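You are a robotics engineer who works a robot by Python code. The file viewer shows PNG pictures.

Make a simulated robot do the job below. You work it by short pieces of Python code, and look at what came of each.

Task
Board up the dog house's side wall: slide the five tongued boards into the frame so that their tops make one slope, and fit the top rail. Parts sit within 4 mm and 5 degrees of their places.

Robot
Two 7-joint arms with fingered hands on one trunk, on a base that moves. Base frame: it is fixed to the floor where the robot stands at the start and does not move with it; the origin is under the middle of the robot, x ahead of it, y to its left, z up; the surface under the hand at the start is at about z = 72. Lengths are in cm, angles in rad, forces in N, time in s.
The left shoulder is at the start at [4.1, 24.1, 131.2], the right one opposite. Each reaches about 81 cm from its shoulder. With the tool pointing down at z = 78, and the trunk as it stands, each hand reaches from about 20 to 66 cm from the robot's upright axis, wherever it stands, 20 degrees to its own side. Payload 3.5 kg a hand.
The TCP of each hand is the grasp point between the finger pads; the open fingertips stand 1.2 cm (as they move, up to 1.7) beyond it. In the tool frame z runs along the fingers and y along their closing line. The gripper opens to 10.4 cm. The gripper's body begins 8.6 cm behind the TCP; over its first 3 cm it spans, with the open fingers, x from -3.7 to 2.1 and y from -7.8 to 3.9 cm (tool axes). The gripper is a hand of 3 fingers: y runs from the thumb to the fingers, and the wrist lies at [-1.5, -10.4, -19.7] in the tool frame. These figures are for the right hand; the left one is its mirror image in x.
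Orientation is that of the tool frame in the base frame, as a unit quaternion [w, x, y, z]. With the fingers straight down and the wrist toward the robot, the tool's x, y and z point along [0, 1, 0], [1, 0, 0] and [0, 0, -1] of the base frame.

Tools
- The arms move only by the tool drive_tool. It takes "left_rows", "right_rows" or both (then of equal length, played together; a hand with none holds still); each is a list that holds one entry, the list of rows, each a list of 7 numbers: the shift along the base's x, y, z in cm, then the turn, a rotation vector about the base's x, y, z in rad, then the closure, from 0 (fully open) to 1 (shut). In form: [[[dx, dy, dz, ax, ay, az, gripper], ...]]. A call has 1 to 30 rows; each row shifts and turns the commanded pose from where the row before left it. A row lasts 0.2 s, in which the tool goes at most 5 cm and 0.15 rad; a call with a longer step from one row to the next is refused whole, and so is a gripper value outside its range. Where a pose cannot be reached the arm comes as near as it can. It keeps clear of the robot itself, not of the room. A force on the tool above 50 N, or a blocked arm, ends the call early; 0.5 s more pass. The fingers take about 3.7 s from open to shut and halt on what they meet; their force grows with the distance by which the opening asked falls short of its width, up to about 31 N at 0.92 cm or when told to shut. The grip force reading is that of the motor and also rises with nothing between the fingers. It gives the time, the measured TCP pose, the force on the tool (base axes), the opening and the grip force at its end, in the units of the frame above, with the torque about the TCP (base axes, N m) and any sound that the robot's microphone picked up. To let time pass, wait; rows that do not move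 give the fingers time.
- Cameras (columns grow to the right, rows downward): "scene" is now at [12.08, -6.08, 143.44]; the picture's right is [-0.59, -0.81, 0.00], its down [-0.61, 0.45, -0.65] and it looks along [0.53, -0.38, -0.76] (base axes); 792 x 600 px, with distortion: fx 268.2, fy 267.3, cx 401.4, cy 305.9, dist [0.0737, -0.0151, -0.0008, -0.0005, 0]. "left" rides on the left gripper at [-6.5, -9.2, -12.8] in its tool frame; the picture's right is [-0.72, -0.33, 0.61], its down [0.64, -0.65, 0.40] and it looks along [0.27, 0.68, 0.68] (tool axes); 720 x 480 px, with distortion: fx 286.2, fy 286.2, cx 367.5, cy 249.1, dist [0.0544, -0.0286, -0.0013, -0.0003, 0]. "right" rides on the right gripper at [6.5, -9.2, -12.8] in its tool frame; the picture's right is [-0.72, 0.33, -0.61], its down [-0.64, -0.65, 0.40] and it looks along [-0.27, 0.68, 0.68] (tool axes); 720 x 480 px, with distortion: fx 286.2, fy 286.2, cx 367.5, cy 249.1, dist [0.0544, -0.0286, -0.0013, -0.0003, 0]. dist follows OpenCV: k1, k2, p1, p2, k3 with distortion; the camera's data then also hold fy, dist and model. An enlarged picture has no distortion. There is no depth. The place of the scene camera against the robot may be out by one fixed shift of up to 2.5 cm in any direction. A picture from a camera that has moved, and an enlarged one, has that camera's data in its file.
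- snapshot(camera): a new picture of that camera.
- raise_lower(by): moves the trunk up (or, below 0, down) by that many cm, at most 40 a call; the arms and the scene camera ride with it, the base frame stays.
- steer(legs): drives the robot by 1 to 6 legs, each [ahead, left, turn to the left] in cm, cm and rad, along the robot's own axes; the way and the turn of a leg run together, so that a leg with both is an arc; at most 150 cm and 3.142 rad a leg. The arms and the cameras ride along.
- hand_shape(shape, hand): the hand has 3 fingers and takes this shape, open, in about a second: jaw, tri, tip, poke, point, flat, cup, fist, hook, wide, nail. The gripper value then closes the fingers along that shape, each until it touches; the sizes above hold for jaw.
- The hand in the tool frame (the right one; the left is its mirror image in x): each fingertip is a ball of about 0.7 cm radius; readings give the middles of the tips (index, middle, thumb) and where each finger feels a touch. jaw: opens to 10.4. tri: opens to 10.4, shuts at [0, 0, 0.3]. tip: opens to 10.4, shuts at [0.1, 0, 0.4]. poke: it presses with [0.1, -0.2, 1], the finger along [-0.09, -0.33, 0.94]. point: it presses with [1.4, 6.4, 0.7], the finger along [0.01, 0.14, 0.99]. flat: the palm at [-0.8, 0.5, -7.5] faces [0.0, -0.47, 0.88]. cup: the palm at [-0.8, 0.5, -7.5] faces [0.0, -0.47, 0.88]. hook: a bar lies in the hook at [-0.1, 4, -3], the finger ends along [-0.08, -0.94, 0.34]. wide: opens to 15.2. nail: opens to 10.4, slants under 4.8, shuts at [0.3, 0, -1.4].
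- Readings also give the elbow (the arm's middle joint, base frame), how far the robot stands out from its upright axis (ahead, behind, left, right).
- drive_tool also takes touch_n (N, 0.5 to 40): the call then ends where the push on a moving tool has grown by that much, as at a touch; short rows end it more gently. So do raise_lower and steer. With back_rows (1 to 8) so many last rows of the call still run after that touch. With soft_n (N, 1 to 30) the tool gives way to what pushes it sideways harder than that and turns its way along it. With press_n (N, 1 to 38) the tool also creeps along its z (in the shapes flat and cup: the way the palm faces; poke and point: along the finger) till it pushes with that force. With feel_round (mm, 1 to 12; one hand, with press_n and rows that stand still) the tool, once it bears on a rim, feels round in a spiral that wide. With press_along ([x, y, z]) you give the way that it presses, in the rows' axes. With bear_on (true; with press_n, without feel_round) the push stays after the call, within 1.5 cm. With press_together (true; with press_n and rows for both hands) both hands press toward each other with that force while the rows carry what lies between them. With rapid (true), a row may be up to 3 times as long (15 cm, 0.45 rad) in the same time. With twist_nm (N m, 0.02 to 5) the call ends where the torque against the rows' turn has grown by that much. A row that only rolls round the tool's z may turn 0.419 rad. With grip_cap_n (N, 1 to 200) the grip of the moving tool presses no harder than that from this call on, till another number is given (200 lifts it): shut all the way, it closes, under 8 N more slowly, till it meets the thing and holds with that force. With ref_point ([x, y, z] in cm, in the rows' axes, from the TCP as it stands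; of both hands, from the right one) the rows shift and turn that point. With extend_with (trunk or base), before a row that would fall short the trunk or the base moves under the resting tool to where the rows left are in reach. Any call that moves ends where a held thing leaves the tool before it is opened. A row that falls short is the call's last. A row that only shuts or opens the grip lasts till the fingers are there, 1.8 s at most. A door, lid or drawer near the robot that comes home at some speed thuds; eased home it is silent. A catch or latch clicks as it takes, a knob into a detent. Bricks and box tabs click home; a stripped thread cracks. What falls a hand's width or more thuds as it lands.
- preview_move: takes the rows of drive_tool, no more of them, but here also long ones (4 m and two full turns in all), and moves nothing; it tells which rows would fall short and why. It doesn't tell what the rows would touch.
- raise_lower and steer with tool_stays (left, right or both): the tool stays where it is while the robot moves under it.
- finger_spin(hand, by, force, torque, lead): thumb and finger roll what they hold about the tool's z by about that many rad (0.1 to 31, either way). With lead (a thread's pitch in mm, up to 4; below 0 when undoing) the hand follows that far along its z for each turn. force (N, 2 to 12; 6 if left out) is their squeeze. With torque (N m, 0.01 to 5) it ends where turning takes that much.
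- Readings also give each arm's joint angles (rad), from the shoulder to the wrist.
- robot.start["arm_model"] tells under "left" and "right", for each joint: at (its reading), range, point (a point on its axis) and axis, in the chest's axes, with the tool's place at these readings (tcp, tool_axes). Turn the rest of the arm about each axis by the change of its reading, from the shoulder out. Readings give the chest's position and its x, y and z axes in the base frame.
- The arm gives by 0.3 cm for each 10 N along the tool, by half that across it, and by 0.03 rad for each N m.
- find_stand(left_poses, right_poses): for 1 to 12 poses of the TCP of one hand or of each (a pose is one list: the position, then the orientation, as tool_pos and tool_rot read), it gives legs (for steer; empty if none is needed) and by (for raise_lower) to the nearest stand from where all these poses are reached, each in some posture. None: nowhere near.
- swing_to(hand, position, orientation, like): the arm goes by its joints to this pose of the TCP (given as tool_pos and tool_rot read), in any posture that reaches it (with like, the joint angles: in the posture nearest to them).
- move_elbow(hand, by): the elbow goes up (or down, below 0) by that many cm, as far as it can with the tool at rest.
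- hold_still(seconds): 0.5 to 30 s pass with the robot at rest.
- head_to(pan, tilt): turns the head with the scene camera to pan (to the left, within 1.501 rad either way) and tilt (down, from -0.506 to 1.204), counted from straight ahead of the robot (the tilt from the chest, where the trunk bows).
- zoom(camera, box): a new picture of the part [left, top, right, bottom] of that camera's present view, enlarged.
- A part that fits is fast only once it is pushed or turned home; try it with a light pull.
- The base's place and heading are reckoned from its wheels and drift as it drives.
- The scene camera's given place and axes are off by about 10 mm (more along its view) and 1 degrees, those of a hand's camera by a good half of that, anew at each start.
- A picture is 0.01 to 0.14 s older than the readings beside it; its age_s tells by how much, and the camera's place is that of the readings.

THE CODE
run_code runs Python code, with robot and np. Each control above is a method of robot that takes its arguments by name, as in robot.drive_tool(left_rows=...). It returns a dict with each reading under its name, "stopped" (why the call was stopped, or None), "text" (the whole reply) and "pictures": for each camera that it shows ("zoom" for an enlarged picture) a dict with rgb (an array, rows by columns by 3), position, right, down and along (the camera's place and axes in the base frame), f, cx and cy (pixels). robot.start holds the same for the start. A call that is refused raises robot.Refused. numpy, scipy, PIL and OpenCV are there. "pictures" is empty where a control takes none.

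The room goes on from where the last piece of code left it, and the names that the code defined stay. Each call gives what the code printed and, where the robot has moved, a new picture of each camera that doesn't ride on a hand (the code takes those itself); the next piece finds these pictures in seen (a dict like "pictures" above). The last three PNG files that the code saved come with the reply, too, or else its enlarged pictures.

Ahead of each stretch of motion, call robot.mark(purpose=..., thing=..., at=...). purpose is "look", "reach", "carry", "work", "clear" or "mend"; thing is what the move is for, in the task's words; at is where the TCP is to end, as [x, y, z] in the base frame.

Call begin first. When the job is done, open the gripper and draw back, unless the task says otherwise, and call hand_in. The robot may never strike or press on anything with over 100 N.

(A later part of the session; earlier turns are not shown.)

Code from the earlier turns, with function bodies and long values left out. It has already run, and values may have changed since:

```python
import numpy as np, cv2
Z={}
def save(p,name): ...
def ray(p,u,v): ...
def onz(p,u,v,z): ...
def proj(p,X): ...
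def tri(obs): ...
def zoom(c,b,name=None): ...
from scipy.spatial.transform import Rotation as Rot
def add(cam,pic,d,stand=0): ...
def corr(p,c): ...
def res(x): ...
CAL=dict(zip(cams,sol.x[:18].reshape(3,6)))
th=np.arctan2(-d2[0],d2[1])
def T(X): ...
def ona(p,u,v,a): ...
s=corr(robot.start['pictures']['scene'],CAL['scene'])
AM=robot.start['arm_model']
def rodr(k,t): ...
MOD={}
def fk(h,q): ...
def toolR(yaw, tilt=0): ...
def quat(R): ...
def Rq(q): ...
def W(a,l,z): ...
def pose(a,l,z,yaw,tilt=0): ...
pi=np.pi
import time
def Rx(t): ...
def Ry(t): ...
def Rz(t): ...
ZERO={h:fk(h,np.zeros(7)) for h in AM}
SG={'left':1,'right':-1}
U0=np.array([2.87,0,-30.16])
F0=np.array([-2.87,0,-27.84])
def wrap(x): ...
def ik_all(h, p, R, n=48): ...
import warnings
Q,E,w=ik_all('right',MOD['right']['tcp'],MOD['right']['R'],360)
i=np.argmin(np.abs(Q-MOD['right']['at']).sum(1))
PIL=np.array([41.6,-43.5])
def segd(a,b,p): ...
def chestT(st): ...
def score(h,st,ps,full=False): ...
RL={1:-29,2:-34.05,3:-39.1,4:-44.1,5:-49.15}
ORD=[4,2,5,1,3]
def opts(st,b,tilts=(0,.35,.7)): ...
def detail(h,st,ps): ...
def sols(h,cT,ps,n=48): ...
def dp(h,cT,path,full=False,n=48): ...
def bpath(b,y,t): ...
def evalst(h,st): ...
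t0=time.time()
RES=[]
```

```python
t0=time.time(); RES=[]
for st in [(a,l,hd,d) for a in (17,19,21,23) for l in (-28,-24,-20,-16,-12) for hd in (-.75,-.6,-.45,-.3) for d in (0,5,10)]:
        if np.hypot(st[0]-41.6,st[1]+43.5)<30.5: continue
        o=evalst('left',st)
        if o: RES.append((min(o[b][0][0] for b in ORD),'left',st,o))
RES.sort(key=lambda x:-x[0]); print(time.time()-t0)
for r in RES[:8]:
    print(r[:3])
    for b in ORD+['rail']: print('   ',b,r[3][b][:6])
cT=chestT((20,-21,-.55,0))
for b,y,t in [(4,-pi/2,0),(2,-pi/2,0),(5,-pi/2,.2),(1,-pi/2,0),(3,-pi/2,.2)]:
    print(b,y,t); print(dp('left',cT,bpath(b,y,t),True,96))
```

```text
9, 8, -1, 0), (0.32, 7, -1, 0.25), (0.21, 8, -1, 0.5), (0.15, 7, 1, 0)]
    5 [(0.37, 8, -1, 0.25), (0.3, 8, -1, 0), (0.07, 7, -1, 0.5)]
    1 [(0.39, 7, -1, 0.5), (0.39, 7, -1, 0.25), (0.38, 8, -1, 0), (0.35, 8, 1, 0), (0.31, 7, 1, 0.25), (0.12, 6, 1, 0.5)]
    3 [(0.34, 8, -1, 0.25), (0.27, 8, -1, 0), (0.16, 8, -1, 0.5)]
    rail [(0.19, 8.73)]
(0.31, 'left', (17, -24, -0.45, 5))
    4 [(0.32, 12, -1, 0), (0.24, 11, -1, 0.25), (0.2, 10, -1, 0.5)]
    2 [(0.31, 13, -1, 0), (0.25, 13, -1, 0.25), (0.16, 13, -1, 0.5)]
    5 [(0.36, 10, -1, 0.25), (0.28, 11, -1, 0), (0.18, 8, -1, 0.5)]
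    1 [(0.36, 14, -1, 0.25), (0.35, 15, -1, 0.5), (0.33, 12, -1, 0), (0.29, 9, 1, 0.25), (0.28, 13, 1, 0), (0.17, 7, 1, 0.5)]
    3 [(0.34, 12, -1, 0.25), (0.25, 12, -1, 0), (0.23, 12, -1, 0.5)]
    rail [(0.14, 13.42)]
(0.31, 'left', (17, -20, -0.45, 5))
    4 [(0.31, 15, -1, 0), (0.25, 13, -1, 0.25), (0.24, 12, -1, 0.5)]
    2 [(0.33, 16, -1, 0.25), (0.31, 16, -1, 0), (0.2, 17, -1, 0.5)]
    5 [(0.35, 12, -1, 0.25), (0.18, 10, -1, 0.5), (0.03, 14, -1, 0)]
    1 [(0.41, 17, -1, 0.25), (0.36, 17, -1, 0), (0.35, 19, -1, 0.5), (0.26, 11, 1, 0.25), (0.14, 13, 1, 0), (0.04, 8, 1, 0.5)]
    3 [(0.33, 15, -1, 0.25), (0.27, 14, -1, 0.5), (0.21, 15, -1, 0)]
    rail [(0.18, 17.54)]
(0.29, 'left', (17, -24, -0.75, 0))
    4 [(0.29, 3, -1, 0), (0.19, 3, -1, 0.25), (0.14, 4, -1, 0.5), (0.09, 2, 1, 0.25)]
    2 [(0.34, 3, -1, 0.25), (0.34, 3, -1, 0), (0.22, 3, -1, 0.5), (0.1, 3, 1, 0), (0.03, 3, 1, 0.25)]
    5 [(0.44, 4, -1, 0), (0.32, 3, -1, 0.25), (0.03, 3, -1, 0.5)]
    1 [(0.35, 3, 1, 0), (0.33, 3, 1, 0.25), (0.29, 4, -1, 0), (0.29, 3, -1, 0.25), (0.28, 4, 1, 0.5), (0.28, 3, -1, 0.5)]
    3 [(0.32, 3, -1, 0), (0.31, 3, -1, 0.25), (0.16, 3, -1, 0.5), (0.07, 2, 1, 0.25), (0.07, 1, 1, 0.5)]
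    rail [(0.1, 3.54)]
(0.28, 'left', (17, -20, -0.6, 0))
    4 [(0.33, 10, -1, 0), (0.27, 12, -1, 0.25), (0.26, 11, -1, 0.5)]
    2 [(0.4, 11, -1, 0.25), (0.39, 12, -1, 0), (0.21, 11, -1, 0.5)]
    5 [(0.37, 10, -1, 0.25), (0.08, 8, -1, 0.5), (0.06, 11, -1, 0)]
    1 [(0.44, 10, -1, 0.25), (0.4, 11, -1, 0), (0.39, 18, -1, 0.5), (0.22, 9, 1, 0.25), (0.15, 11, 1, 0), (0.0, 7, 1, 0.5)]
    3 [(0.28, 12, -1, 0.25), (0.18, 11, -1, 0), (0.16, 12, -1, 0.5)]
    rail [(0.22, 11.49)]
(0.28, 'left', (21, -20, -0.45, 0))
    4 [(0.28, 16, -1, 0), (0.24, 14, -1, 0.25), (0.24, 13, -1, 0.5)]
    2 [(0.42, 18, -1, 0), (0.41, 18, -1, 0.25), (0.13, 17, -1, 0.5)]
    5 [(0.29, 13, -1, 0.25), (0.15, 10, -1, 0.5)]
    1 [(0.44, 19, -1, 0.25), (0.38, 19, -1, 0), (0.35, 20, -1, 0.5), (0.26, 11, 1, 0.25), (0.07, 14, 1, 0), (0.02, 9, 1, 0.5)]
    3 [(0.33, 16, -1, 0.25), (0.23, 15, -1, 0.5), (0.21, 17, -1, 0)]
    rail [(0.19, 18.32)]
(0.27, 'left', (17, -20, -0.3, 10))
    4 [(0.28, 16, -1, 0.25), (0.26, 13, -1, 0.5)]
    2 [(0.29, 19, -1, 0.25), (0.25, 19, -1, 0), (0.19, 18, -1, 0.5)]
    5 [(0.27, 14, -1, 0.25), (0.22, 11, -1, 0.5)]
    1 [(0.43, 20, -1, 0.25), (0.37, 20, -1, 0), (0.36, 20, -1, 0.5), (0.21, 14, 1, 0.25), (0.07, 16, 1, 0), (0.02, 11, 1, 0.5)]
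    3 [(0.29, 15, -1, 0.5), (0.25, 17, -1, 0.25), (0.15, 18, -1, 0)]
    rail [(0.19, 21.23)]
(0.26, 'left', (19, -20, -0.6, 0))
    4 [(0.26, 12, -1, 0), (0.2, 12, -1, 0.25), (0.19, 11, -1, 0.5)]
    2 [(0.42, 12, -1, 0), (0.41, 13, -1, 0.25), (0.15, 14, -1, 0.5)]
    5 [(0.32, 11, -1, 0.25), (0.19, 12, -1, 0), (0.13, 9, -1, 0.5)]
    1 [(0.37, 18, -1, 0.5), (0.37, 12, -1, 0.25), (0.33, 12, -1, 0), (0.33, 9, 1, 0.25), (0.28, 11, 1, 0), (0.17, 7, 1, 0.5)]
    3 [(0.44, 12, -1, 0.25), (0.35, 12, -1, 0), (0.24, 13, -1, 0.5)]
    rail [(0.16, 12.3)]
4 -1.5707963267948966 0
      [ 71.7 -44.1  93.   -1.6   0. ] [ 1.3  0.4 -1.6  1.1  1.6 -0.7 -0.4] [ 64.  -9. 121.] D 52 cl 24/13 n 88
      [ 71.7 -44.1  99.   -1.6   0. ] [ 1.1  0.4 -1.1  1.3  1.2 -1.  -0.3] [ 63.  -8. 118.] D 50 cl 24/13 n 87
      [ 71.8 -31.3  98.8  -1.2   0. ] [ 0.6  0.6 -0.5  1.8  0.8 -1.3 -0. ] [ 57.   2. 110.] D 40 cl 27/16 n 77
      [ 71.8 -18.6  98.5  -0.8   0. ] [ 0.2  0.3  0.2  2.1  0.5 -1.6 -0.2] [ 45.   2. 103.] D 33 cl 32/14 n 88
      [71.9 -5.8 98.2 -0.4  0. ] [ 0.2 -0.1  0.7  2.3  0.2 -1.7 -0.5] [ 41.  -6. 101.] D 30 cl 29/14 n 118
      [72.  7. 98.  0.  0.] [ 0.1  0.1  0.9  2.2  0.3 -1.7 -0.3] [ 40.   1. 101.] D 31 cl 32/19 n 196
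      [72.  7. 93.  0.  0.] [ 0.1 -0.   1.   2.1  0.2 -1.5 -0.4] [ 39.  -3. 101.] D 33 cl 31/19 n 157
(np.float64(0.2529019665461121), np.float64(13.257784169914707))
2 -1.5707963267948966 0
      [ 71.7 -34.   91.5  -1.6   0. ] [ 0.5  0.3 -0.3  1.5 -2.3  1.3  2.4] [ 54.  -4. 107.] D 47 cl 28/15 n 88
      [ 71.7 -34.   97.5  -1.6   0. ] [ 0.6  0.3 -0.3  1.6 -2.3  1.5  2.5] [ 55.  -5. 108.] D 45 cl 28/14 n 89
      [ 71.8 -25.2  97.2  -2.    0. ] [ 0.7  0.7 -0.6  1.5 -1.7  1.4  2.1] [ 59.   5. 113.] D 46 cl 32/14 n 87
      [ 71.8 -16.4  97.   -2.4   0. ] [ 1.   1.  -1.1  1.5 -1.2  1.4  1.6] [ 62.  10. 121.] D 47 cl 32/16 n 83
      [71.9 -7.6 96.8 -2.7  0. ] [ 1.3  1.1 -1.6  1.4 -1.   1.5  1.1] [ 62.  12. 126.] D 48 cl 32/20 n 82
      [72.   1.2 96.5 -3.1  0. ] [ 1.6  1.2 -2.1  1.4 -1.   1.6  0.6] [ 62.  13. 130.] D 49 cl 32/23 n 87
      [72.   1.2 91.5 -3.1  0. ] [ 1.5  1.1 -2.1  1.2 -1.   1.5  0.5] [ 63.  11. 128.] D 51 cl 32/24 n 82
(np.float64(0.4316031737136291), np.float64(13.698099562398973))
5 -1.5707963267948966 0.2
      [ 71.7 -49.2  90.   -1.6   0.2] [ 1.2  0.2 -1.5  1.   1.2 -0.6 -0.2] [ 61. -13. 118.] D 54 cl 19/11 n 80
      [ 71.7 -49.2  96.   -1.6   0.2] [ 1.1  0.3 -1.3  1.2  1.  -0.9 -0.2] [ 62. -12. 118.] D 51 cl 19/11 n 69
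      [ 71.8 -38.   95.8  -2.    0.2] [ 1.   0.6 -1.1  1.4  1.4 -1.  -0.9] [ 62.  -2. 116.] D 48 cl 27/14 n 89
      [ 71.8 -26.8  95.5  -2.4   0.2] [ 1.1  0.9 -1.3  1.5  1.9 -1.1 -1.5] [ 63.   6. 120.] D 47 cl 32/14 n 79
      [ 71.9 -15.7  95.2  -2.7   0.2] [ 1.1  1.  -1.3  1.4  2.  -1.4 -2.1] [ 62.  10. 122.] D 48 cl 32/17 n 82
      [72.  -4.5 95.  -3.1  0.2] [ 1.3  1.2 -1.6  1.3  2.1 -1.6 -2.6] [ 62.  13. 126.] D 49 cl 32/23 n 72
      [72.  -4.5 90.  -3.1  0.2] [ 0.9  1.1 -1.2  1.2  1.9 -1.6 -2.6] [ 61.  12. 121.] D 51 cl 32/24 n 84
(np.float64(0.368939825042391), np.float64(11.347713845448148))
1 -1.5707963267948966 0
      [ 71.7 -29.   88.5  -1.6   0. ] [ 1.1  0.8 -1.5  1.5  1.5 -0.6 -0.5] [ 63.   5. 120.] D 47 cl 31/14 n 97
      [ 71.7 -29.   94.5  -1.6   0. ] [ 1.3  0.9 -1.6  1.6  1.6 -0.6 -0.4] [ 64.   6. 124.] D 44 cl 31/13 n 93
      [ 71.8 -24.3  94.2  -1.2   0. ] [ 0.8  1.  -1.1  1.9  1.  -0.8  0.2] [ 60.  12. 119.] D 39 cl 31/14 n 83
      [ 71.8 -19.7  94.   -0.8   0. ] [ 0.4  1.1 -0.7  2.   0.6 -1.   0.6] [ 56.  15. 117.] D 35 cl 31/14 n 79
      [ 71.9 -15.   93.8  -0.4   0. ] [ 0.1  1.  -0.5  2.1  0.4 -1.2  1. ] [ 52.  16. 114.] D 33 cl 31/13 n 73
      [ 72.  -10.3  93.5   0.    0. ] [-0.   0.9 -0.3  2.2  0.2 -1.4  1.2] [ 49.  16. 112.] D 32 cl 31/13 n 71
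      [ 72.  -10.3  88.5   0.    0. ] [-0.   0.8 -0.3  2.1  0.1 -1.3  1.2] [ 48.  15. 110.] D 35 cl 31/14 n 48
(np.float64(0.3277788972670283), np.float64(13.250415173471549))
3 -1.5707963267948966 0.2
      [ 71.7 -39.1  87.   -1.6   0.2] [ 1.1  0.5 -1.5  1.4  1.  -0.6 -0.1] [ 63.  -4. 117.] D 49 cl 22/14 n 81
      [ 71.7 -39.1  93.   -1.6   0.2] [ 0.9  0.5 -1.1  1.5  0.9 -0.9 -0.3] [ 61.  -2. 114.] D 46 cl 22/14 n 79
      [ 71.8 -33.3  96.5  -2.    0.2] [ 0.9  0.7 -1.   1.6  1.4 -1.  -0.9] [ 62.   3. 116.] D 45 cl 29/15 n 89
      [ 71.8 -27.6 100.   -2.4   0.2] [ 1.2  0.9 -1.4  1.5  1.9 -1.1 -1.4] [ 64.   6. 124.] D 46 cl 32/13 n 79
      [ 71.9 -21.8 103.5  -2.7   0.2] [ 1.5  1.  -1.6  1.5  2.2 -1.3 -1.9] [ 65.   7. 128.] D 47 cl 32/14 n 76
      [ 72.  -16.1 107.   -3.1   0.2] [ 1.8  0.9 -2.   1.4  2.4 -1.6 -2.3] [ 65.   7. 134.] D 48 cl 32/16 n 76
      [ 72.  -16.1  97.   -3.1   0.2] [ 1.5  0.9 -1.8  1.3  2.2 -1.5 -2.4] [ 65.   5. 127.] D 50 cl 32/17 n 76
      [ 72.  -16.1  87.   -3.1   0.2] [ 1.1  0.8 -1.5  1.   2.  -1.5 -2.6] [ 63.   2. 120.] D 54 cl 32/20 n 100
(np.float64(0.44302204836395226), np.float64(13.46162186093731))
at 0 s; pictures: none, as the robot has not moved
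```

```python
from scipy.interpolate import PchipInterpolator
from scipy.spatial.transform import Slerp
LAST=dict(robot.start)
def upd(r,show=True):
    for k,v in r.items():
        if k not in('pictures',): LAST[k]=v
    if show: print({k:r[k] for k in r if k.startswith('left_') and k not in('left_shape',) or k in('stopped','time_s','chest position')})
    return r
def cur(h='left'): return np.array(LAST[h+'_tool_pos'],float),Rq(LAST[h+'_tool_rot'])
def traj(p0,R0,wps,n=None,v=3.6,w=.125,blend=.10):
    # wps: list of (pos,R); smoothed polyline with eased ends
    Ps=np.array([p0]+[x[0] for x in wps]); Rs=Rot.from_matrix([R0]+[x[1] for x in wps])
    seg=np.maximum(np.linalg.norm(np.diff(Ps,axis=0),axis=1)/v,(Rs[1:]*Rs[:-1].inv()).magnitude()/w)+1e-6
    s_=np.r_[0,np.cumsum(seg)]; tot=s_[-1]
    if n is None: n=int(np.ceil(tot+2))
    wt=np.ones(n)
    if n>=5: wt[0]=wt[-1]=.33; wt[1]=wt[-2]=.7
    elif n>=3: wt[0]=wt[-1]=.6
    u=np.clip(np.r_[0,np.cumsum(wt)]/wt.sum()*tot,0,tot)
    f=lambda x:np.c_[[np.interp(x,s_,Ps[:,i]) for i in range(3)]].T
    hw=np.minimum(np.minimum(u,tot-u),blend*tot)
    Pp=np.mean([f(u+k*hw) for k in np.linspace(-1,1,9)],axis=0)
    return Pp,Slerp(s_,Rs)(u)
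def torows(Pp,Rr,g):
    n=len(Pp)-1; g=np.full(n,g) if np.isscalar(g) else np.linspace(g[0],g[1],n+1)[1:] if len(g)==2 else g
    return [[[*map(float,Pp[i+1]-Pp[i]),*map(float,(Rr[i+1]*Rr[i].inv()).as_rotvec()),float(g[i])] for i in range(n)]]
def simarm(h,Pp,Rr,q=None):
    q=np.array(LAST[h+'_joint angles'] if q is None else q,float); c=np.array(LAST['chest position']); Rc=np.array(LAST['chest axes']).T; out=[]; rg=MOD[h]['rng']
    for p,R in zip(Pp,Rr.as_matrix()):
        for it in range(40):
            x,Rt,pts,ax=fk(h,q); e=np.r_[(Rc.T@(p-c)-x)/30,Rot.from_matrix(Rc.T@R@Rt.T).as_rotvec()]
            J=np.r_[np.cross(ax,x-pts).T/30,ax.T]; q=np.clip(q+J.T@np.linalg.solve(J@J.T+1e-3*np.eye(6),e)*.5,rg[:,0],rg[:,1])
        out.append((q.copy(),Rc@pts[3]+c,Rc@pts[5]+c,np.linalg.norm(e)))
    return out
pr,Rr_=cur('right'); pL,RL_=cur('left')
TR=traj(pr,Rr_,[(np.array([24,-40,94.]),Rr_),(np.array([17,-31,62.]),Rr_)],n=18)
TL=traj(pL,RL_,[(np.array([42,22,113.]),toolR(-.9))],n=18)
PILB=W(*PIL,0)[:2]
for q,e,w,er in simarm('right',*TR)[::2]: print(np.round(q,2),np.round(e),np.round(w),round(er,3),'pillar',np.round(segd(e[:2],w[:2],PILB),1))
for q,e,w,er in simarm('left',*TL)[::3]: print(np.round(q,2),np.round(e),np.round(w),round(er,3))
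print(robot.preview_move(left_rows=torows(*TL,0),right_rows=torows(*TR,0))['text'])
im=robot.start['pictures']['scene']['rgb'].copy()
for x in (-20,-10,0):
    for y in (-45,-55,-65):
        uv=proj(s,np.array([[x,y,z] for z in range(0,100,5)],float)); cv2.polylines(im,[uv.astype(np.int32)],False,{-20:(255,0,0),-10:(255,255,0),0:(0,255,0)}[x],1)
save(im,'free')
```

```text
[ 0.19  2.51 -0.72  2.41  0.76 -0.08  1.46] [  3. -43. 155.] [ 22. -43. 133.] 0.0 pillar 11.9
[ 0.27  2.34 -0.81  2.46  0.66 -0.24  1.43] [  2. -47. 151.] [ 20. -43. 130.] 0.0 pillar 12.6
[ 0.47  2.1  -1.12  2.49  0.38 -0.43  1.45] [  0. -51. 144.] [ 18. -42. 124.] 0.0 pillar 14.3
[ 0.63  1.93 -1.49  2.45  0.   -0.52  1.6 ] [ -0. -53. 138.] [ 15. -42. 117.] 0.0 pillar 16.3
[ 0.68  1.75 -1.75  2.35 -0.35 -0.63  1.82] [  2. -54. 133.] [ 13. -41. 111.] 0.0 pillar 18.1
[ 0.63  1.53 -1.87  2.2  -0.57 -0.76  2.01] [  6. -54. 127.] [ 12. -39. 105.] 0.0 pillar 18.3
[ 0.54  1.3  -1.91  2.   -0.68 -0.86  2.16] [  8. -52. 121.] [ 10. -37.  98.] 0.0 pillar 17.1
[ 0.44  1.09 -1.92  1.76 -0.75 -0.9   2.29] [  9. -50. 116.] [  9. -35.  92.] 0.0 pillar 16.5
[ 0.35  0.87 -1.91  1.45 -0.82 -0.89  2.42] [  9. -45. 110.] [  7. -33.  85.] 0.0 pillar 18.3
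[ 0.3   0.75 -1.91  1.26 -0.86 -0.87  2.51] [  9. -43. 108.] [  7. -33.  82.] 0.0 pillar 20.2
[ 1.59 -0.03 -1.03  1.58  0.81 -2.01  1.24] [ 34.  21. 132.] [ 37.  -3. 146.] 0.0
[ 1.52  0.11 -1.01  1.76  0.85 -1.97  1.16] [ 34.  25. 129.] [ 36.   1. 144.] 0.0
[ 1.41  0.32 -0.95  1.96  0.92 -1.88  1.  ] [ 33.  31. 126.] [ 36.   8. 142.] 0.0
[ 1.29  0.52 -0.88  2.09  1.01 -1.75  0.8 ] [ 30.  37. 124.] [ 36.  14. 139.] 0.0
[ 1.16  0.73 -0.79  2.16  1.13 -1.59  0.54] [ 26.  43. 122.] [ 36.  21. 137.] 0.0
[ 1.02  0.93 -0.7   2.16  1.3  -1.43  0.23] [ 21.  47. 122.] [ 36.  27. 134.] 0.0
[ 0.92  1.04 -0.65  2.12  1.43 -1.33 -0.01] [ 18.  49. 122.] [ 37.  31. 133.] 0.0
every row is in reach
left fingertips at the last pose, as now bent (base frame): [[45.2, 17.0, 112.7], [46.6, 18.0, 112.6], [38.4, 26.6, 112.8]]
right fingertips at the last pose, as now bent (base frame): [[22.8, -30.4, 61.8], [22.9, -32.1, 61.7], [11.1, -31.0, 61.9]]
at 0 s; pictures: scene, free.png
```

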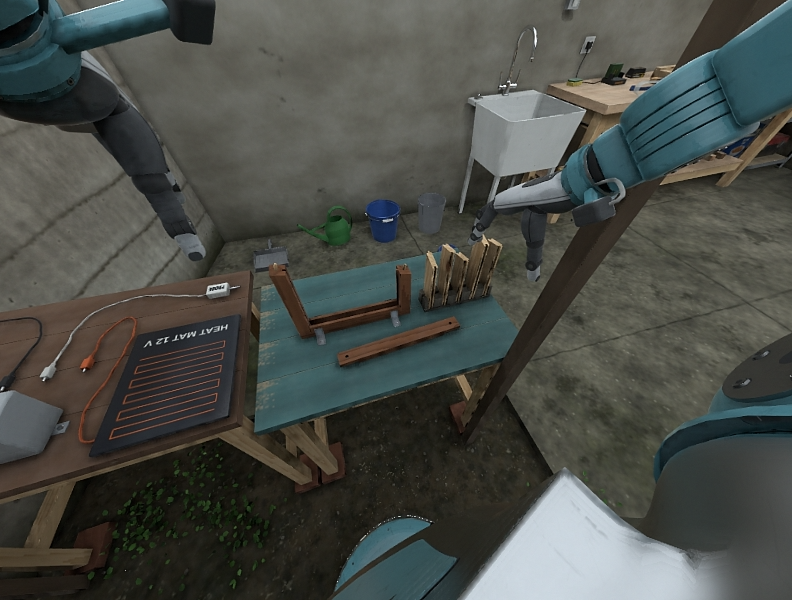

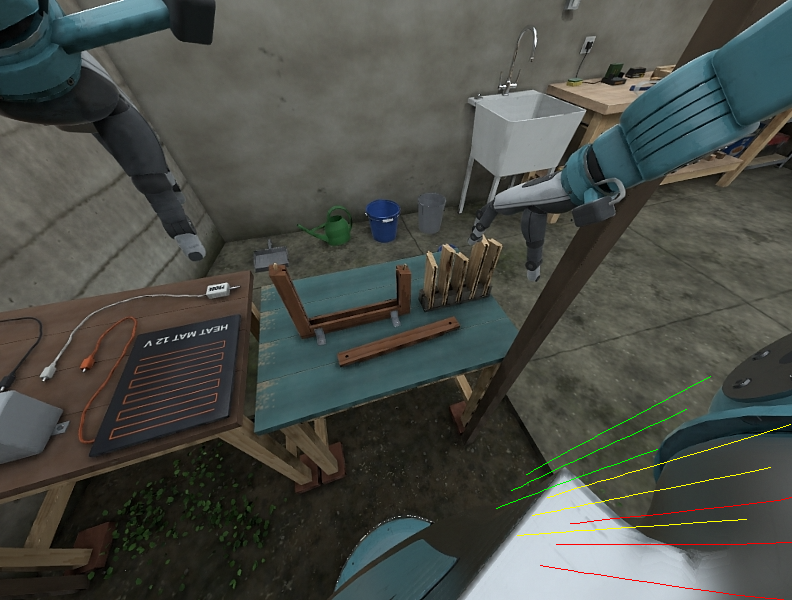

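```python
TR=traj(pr,Rr_,[(np.array([23,-40,95.]),Rr_),(np.array([14,-32,59.]),Rr_)],n=19)
TL=traj(pL,RL_,[(np.array([42,19,113.]),toolR(-.85))],n=19)
print(robot.preview_move(left_rows=torows(*TL,0),right_rows=torows(*TR,0))['text'])
rl,rr_=torows(*TL,(0,.3)),torows(*TR,0)
assert 'every row is in reach' in robot.preview_move(left_rows=rl,right_rows=rr_)['text']
robot.mark(purpose='reach',thing='tallest board',at=[42,19,113])
r=upd(robot.drive_tool(left_rows=rl,right_rows=rr_),False); print(r['text'])
```

```text
every row is in reach
left fingertips at the last pose, as now bent (base frame): [[45.4, 14.1, 112.8], [46.8, 15.2, 112.6], [38.2, 23.3, 112.8]]
right fingertips at the last pose, as now bent (base frame): [[19.7, -31.3, 58.8], [19.8, -33.0, 58.7], [8.0, -32.0, 58.9]]
time_s: 4.3
left_tool_pos: [41.95, 18.84, 113.04]
left_tool_rot: [0.0, 0.936, 0.352, 0.0]
left_wrist_force: [0.8, 0.2, 0.3]
left_ft_torque: [0.03, 0.05, 0.0]
left_gripper_width: 7.27
left_grasp_force: 0.0
left_shape: jaw
left_fingertips: [[-0.49, 4.34, 0.36], [1.22, 4.43, 0.45], [-0.03, -4.38, 0.3]]
left_joint angles: [1.239, 1.077, -1.052, 2.162, 1.398, -1.178, 0.188]
left_elbow: [19.8, 49.24, 126.32]
right_tool_pos: [13.94, -31.97, 59.08]
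right_tool_rot: [0.0, 0.707, 0.708, 0.0]
right_wrist_force: [0.5, 0.2, 0.0]
right_ft_torque: [0.0, 0.01, -0.04]
right_gripper_width: 10.36
right_grasp_force: 0.1
right_shape: jaw
right_fingertips: [[0.53, 5.83, 0.35], [-1.06, 5.88, 0.37], [-0.01, -5.93, 0.2]]
right_joint angles: [0.269, 0.637, -2.039, 1.04, -0.911, -0.901, 2.724]
right_elbow: [8.26, -39.89, 105.82]
left joints allow a turn about the tool's z of: [3.316, -2.967]
right joints allow a turn about the tool's z of: [4.712, -1.396]
trunk travel left (down, up): [-40.7, 34.7]
robot x, y, heading: [-0.0, 0.08, -0.004]
stands out: [48.2, 24.0, 56.6, 47.0]
chest position: [2.07, -0.02, 131.34]
chest axes: [[0.9983, 0.0, -0.0581], [0.0, 1.0, 0.0001], [0.0581, -0.0001, 0.9983]]
head pan, tilt: [-0.628, 0.862]
at 4 s; pictures: scene
```

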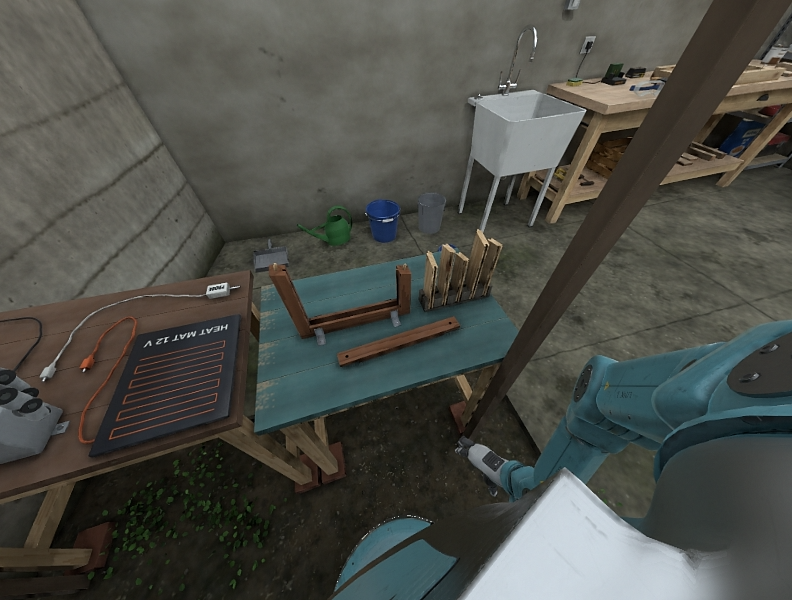

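```python
Z['s1']=seen['scene']
zoom('scene',[415,222,510,284],None)
Z['tops1']=zoom('scene',[415,222,510,284])
Z['l1']=robot.snapshot(camera='left')['pictures']['left']
def leg(goal,frac=1):
    x,y,h=LAST['robot x, y, heading']; t=goal[2]-h; d=(Rz(-h)@np.array([goal[0]-x,goal[1]-y,0]))[:2]
    V=np.array([[np.sin(t),-(1-np.cos(t))],[1-np.cos(t),np.sin(t)]])/t if abs(t)>1e-4 else np.eye(2)
    return [float(v*frac) for v in (*np.linalg.solve(V,d),t)]
GO=[*W(19.5,-21.5,0)[:2],th-.55]; print(GO,leg(GO))
robot.mark(purpose='reach',thing='tallest board',at=W(65,-27,113).tolist())
r=upd(robot.steer(legs=[leg(GO,.65)]),False); print(r['stopped'],r['robot x, y, heading'],T(np.array(r['left_tool_pos'])))
r=upd(robot.head_to(pan=.62,tilt=.86),False); print(r['stopped'],list(r['pictures']))
Z['l2']=robot.snapshot(camera='left')['pictures']['left']; save(Z['l1'],'l1'); save(Z['l2'],'l2')
```

```text
[np.float64(11.340483057989779), np.float64(-26.718784478554536), np.float64(-0.8852612848929976)] [22.485229961355852, -19.95479063638949, -0.8812612848929976]
None [9.76, -16.68, -0.552] [ 60.093  -3.122 112.96 ]
None []
at 8 s; pictures: scene, l1.png, l2.png
```

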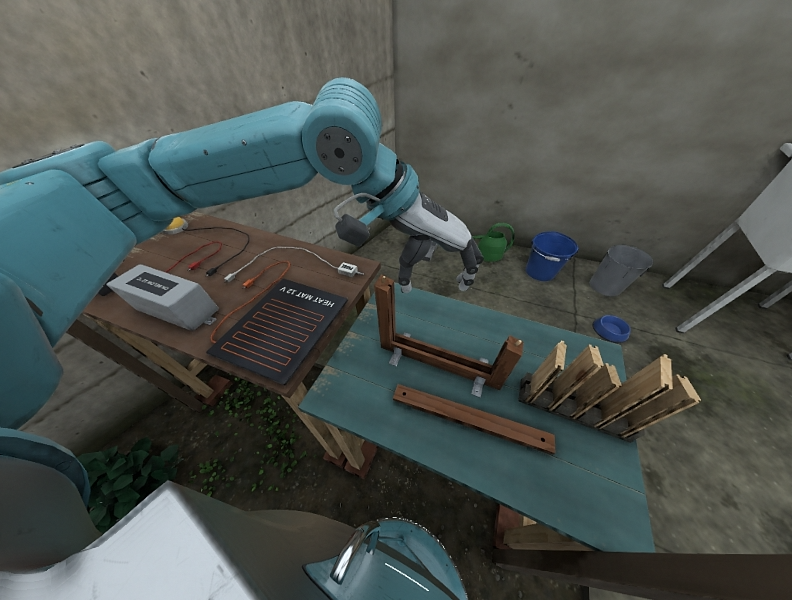

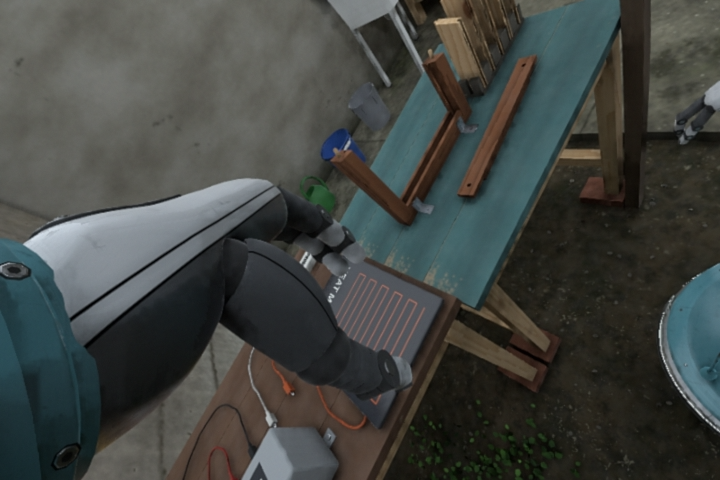

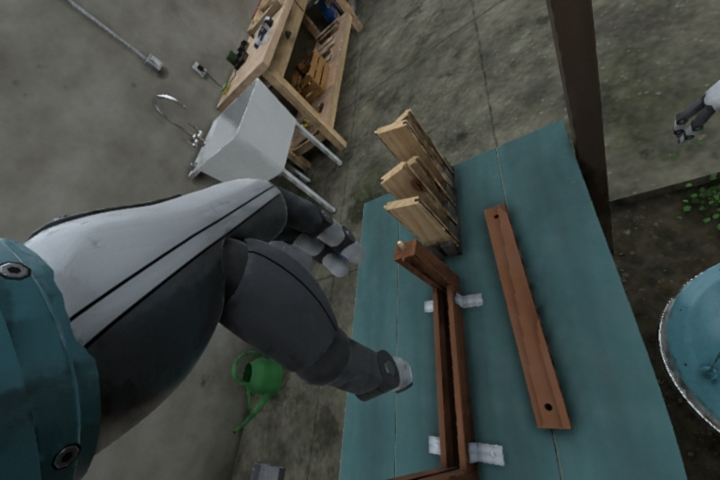

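```python
Z['s2']=seen['scene']
def zoomat(c,X,half,name,full=None,sv=False):
    if full is None: full=robot.snapshot(camera=c)['pictures'][c]
    u,v=proj(corr(full,CAL[c]),X)[0]; H,Wd=full['rgb'].shape[:2]; hh=half*H/Wd
    u=np.clip(u,half,Wd-half); v=np.clip(v,hh,H-hh)
    p=zoom(c,[u-half,v-hh,u+half,v+hh]); Z[name]=p
    if sv: save(p,name)
    return p
Z['l2a']=zoom('left',[350,100,530,230]); Z['l2b']=zoom('left',[360,195,540,320]); Z['l2c']=zoom('left',[410,370,590,480])
Z['s2a']=zoom('scene',[340,268,480,410]); Z['s2b']=zoom('scene',[450,325,590,460]); Z['s2c']=zoom('scene',[540,325,710,450])
r=upd(robot.steer(legs=[leg(GO)]),False); print(r['stopped'],r['robot x, y, heading'],T(np.array(r['left_tool_pos'])))
Z['l3']=robot.snapshot(camera='left')['pictures']['left']; save(Z['l3'],'l3'); save(Z['l2a'],'l2a'); save(Z['l2b'],'l2b')
```

```text
None [11.39, -26.34, -0.887] [ 65.395 -27.368 112.82 ]
at 10 s; pictures: scene, l3.png, l2a.png, l2b.png
```

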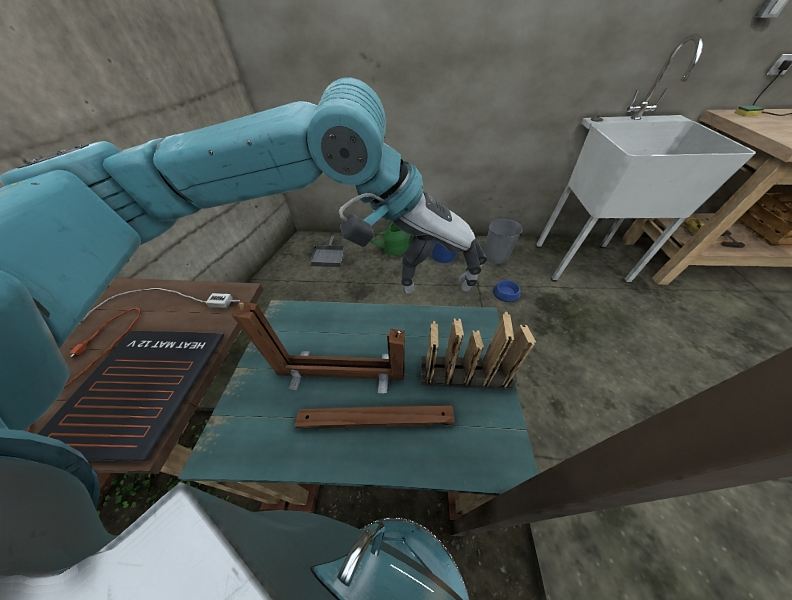

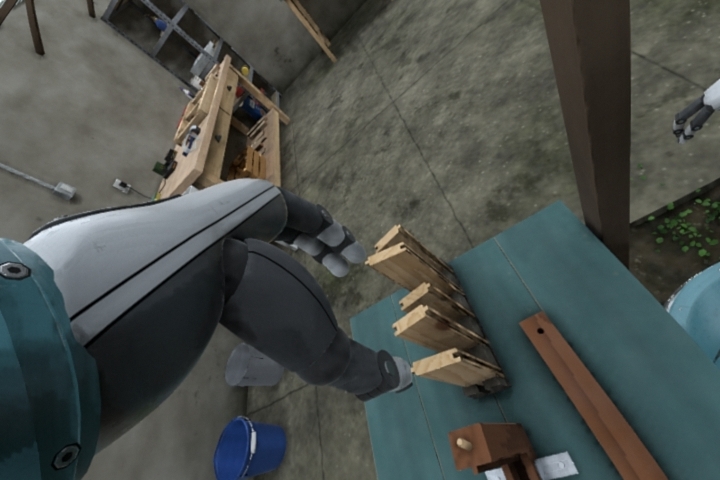

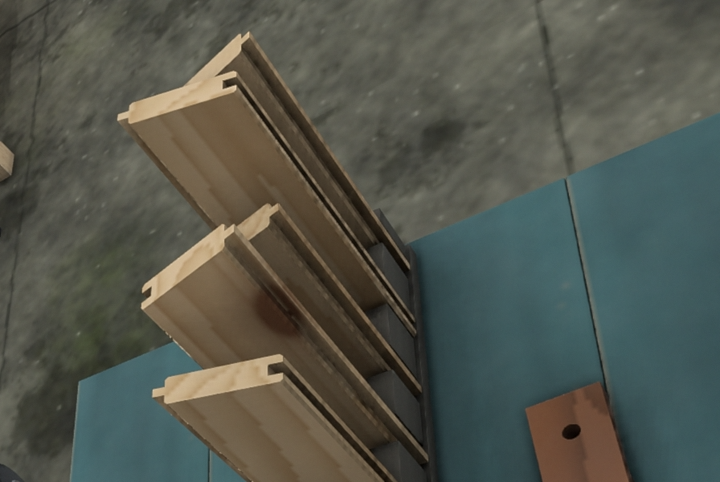

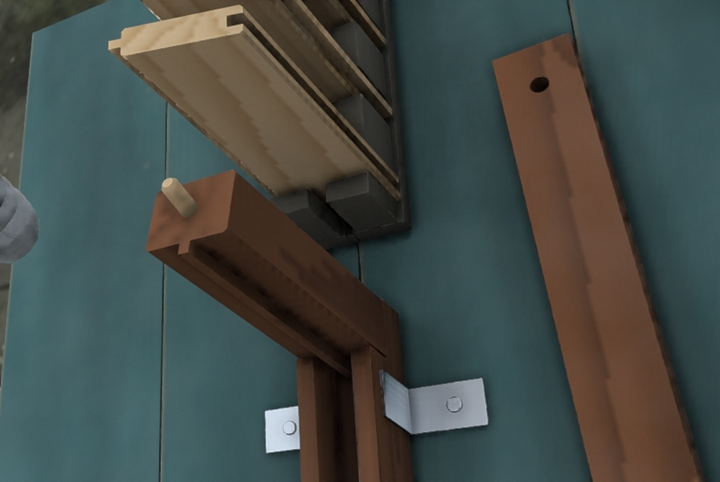

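```python
Z['s3']=seen['scene']
zoom('scene',[222,292,354,400],'s3a'); zoom('scene',[340,312,472,432],'s3b'); zoom('scene',[412,300,544,400],'s3c')
Z['s3d']=zoom('scene',[280,360,412,460])
Z['l3a']=zoom('left',[355,215,485,305]); Z['l3b']=zoom('left',[380,295,520,405]); Z['l3c']=zoom('left',[440,390,590,480]); Z['l3d']=zoom('left',[480,290,610,380])
```

```text
at 10 s; pictures: s3a.png, s3b.png, s3c.png
```

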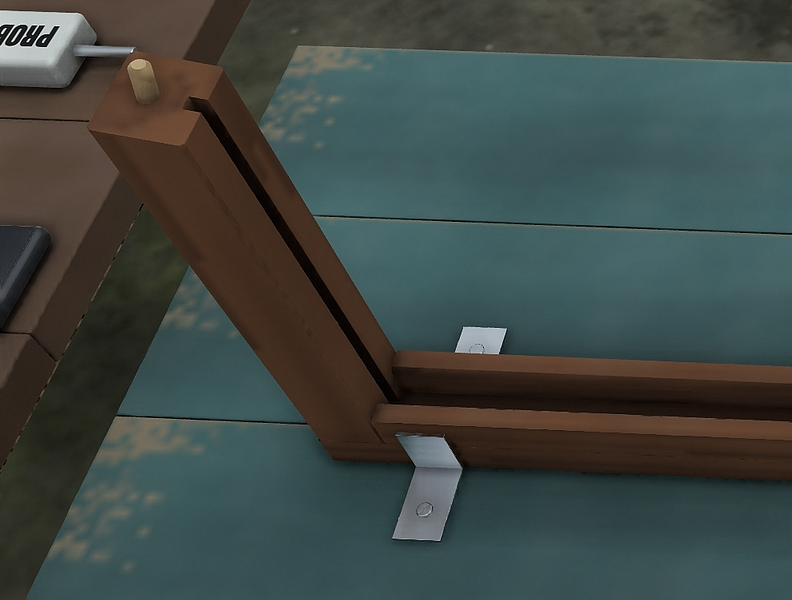

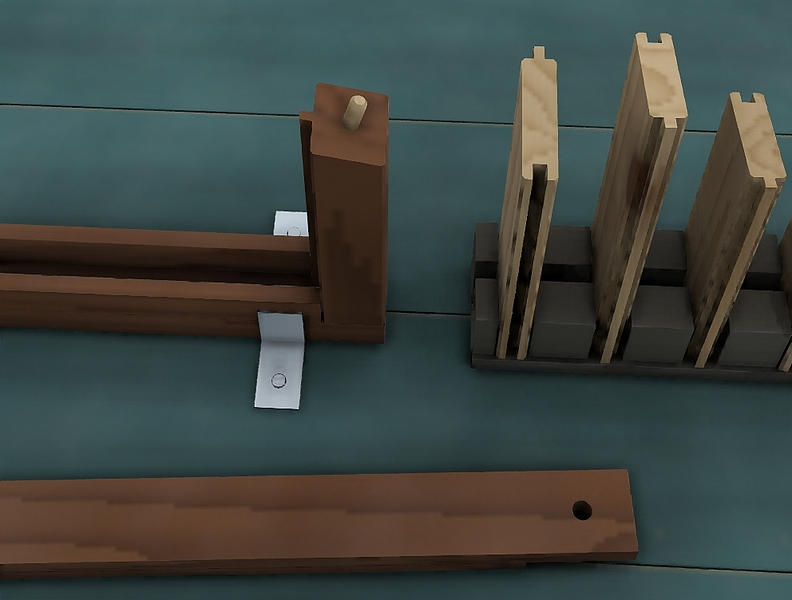

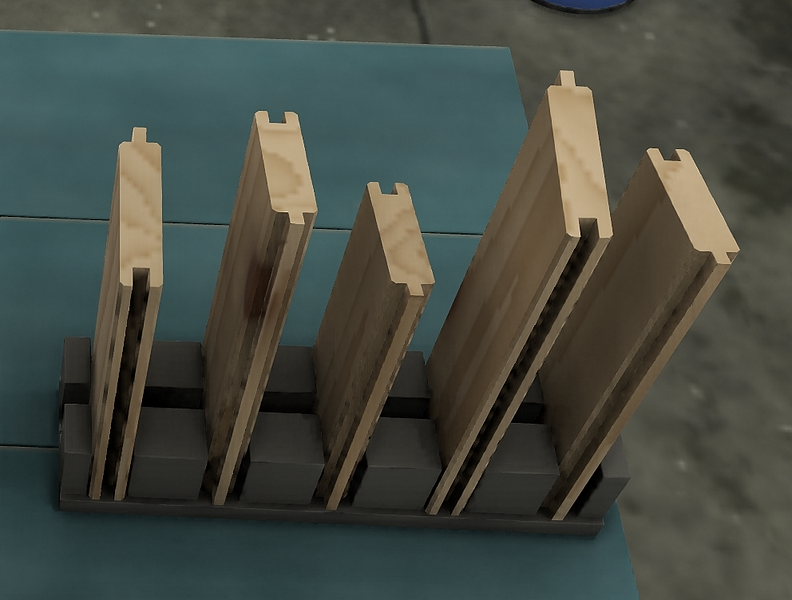

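```python
for n in ['l3a','l3b','l3c']: save(Z[n],n)
```

```text
at 10 s; pictures: l3a.png, l3b.png, l3c.png
```

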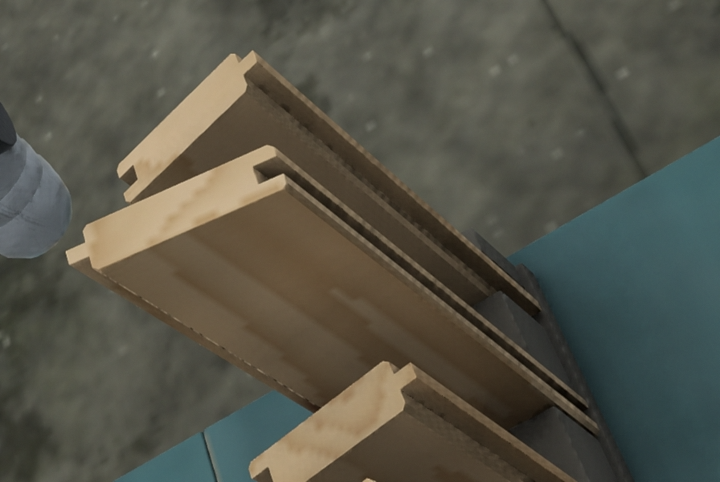

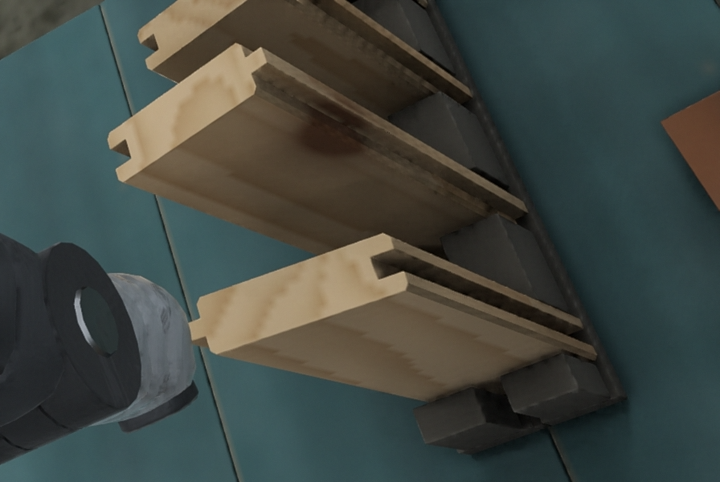

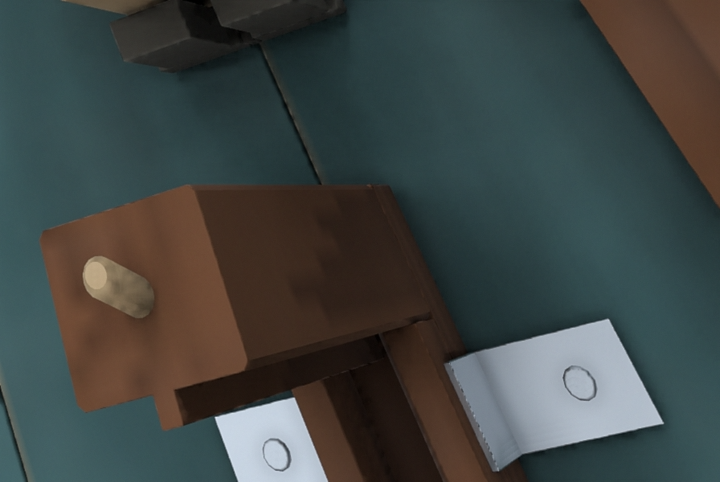

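```python
for n in ['l2c','l3d','s3d']: save(Z[n],n)
```

```text
at 10 s; pictures: l2c.png, l3d.png, s3d.png
```

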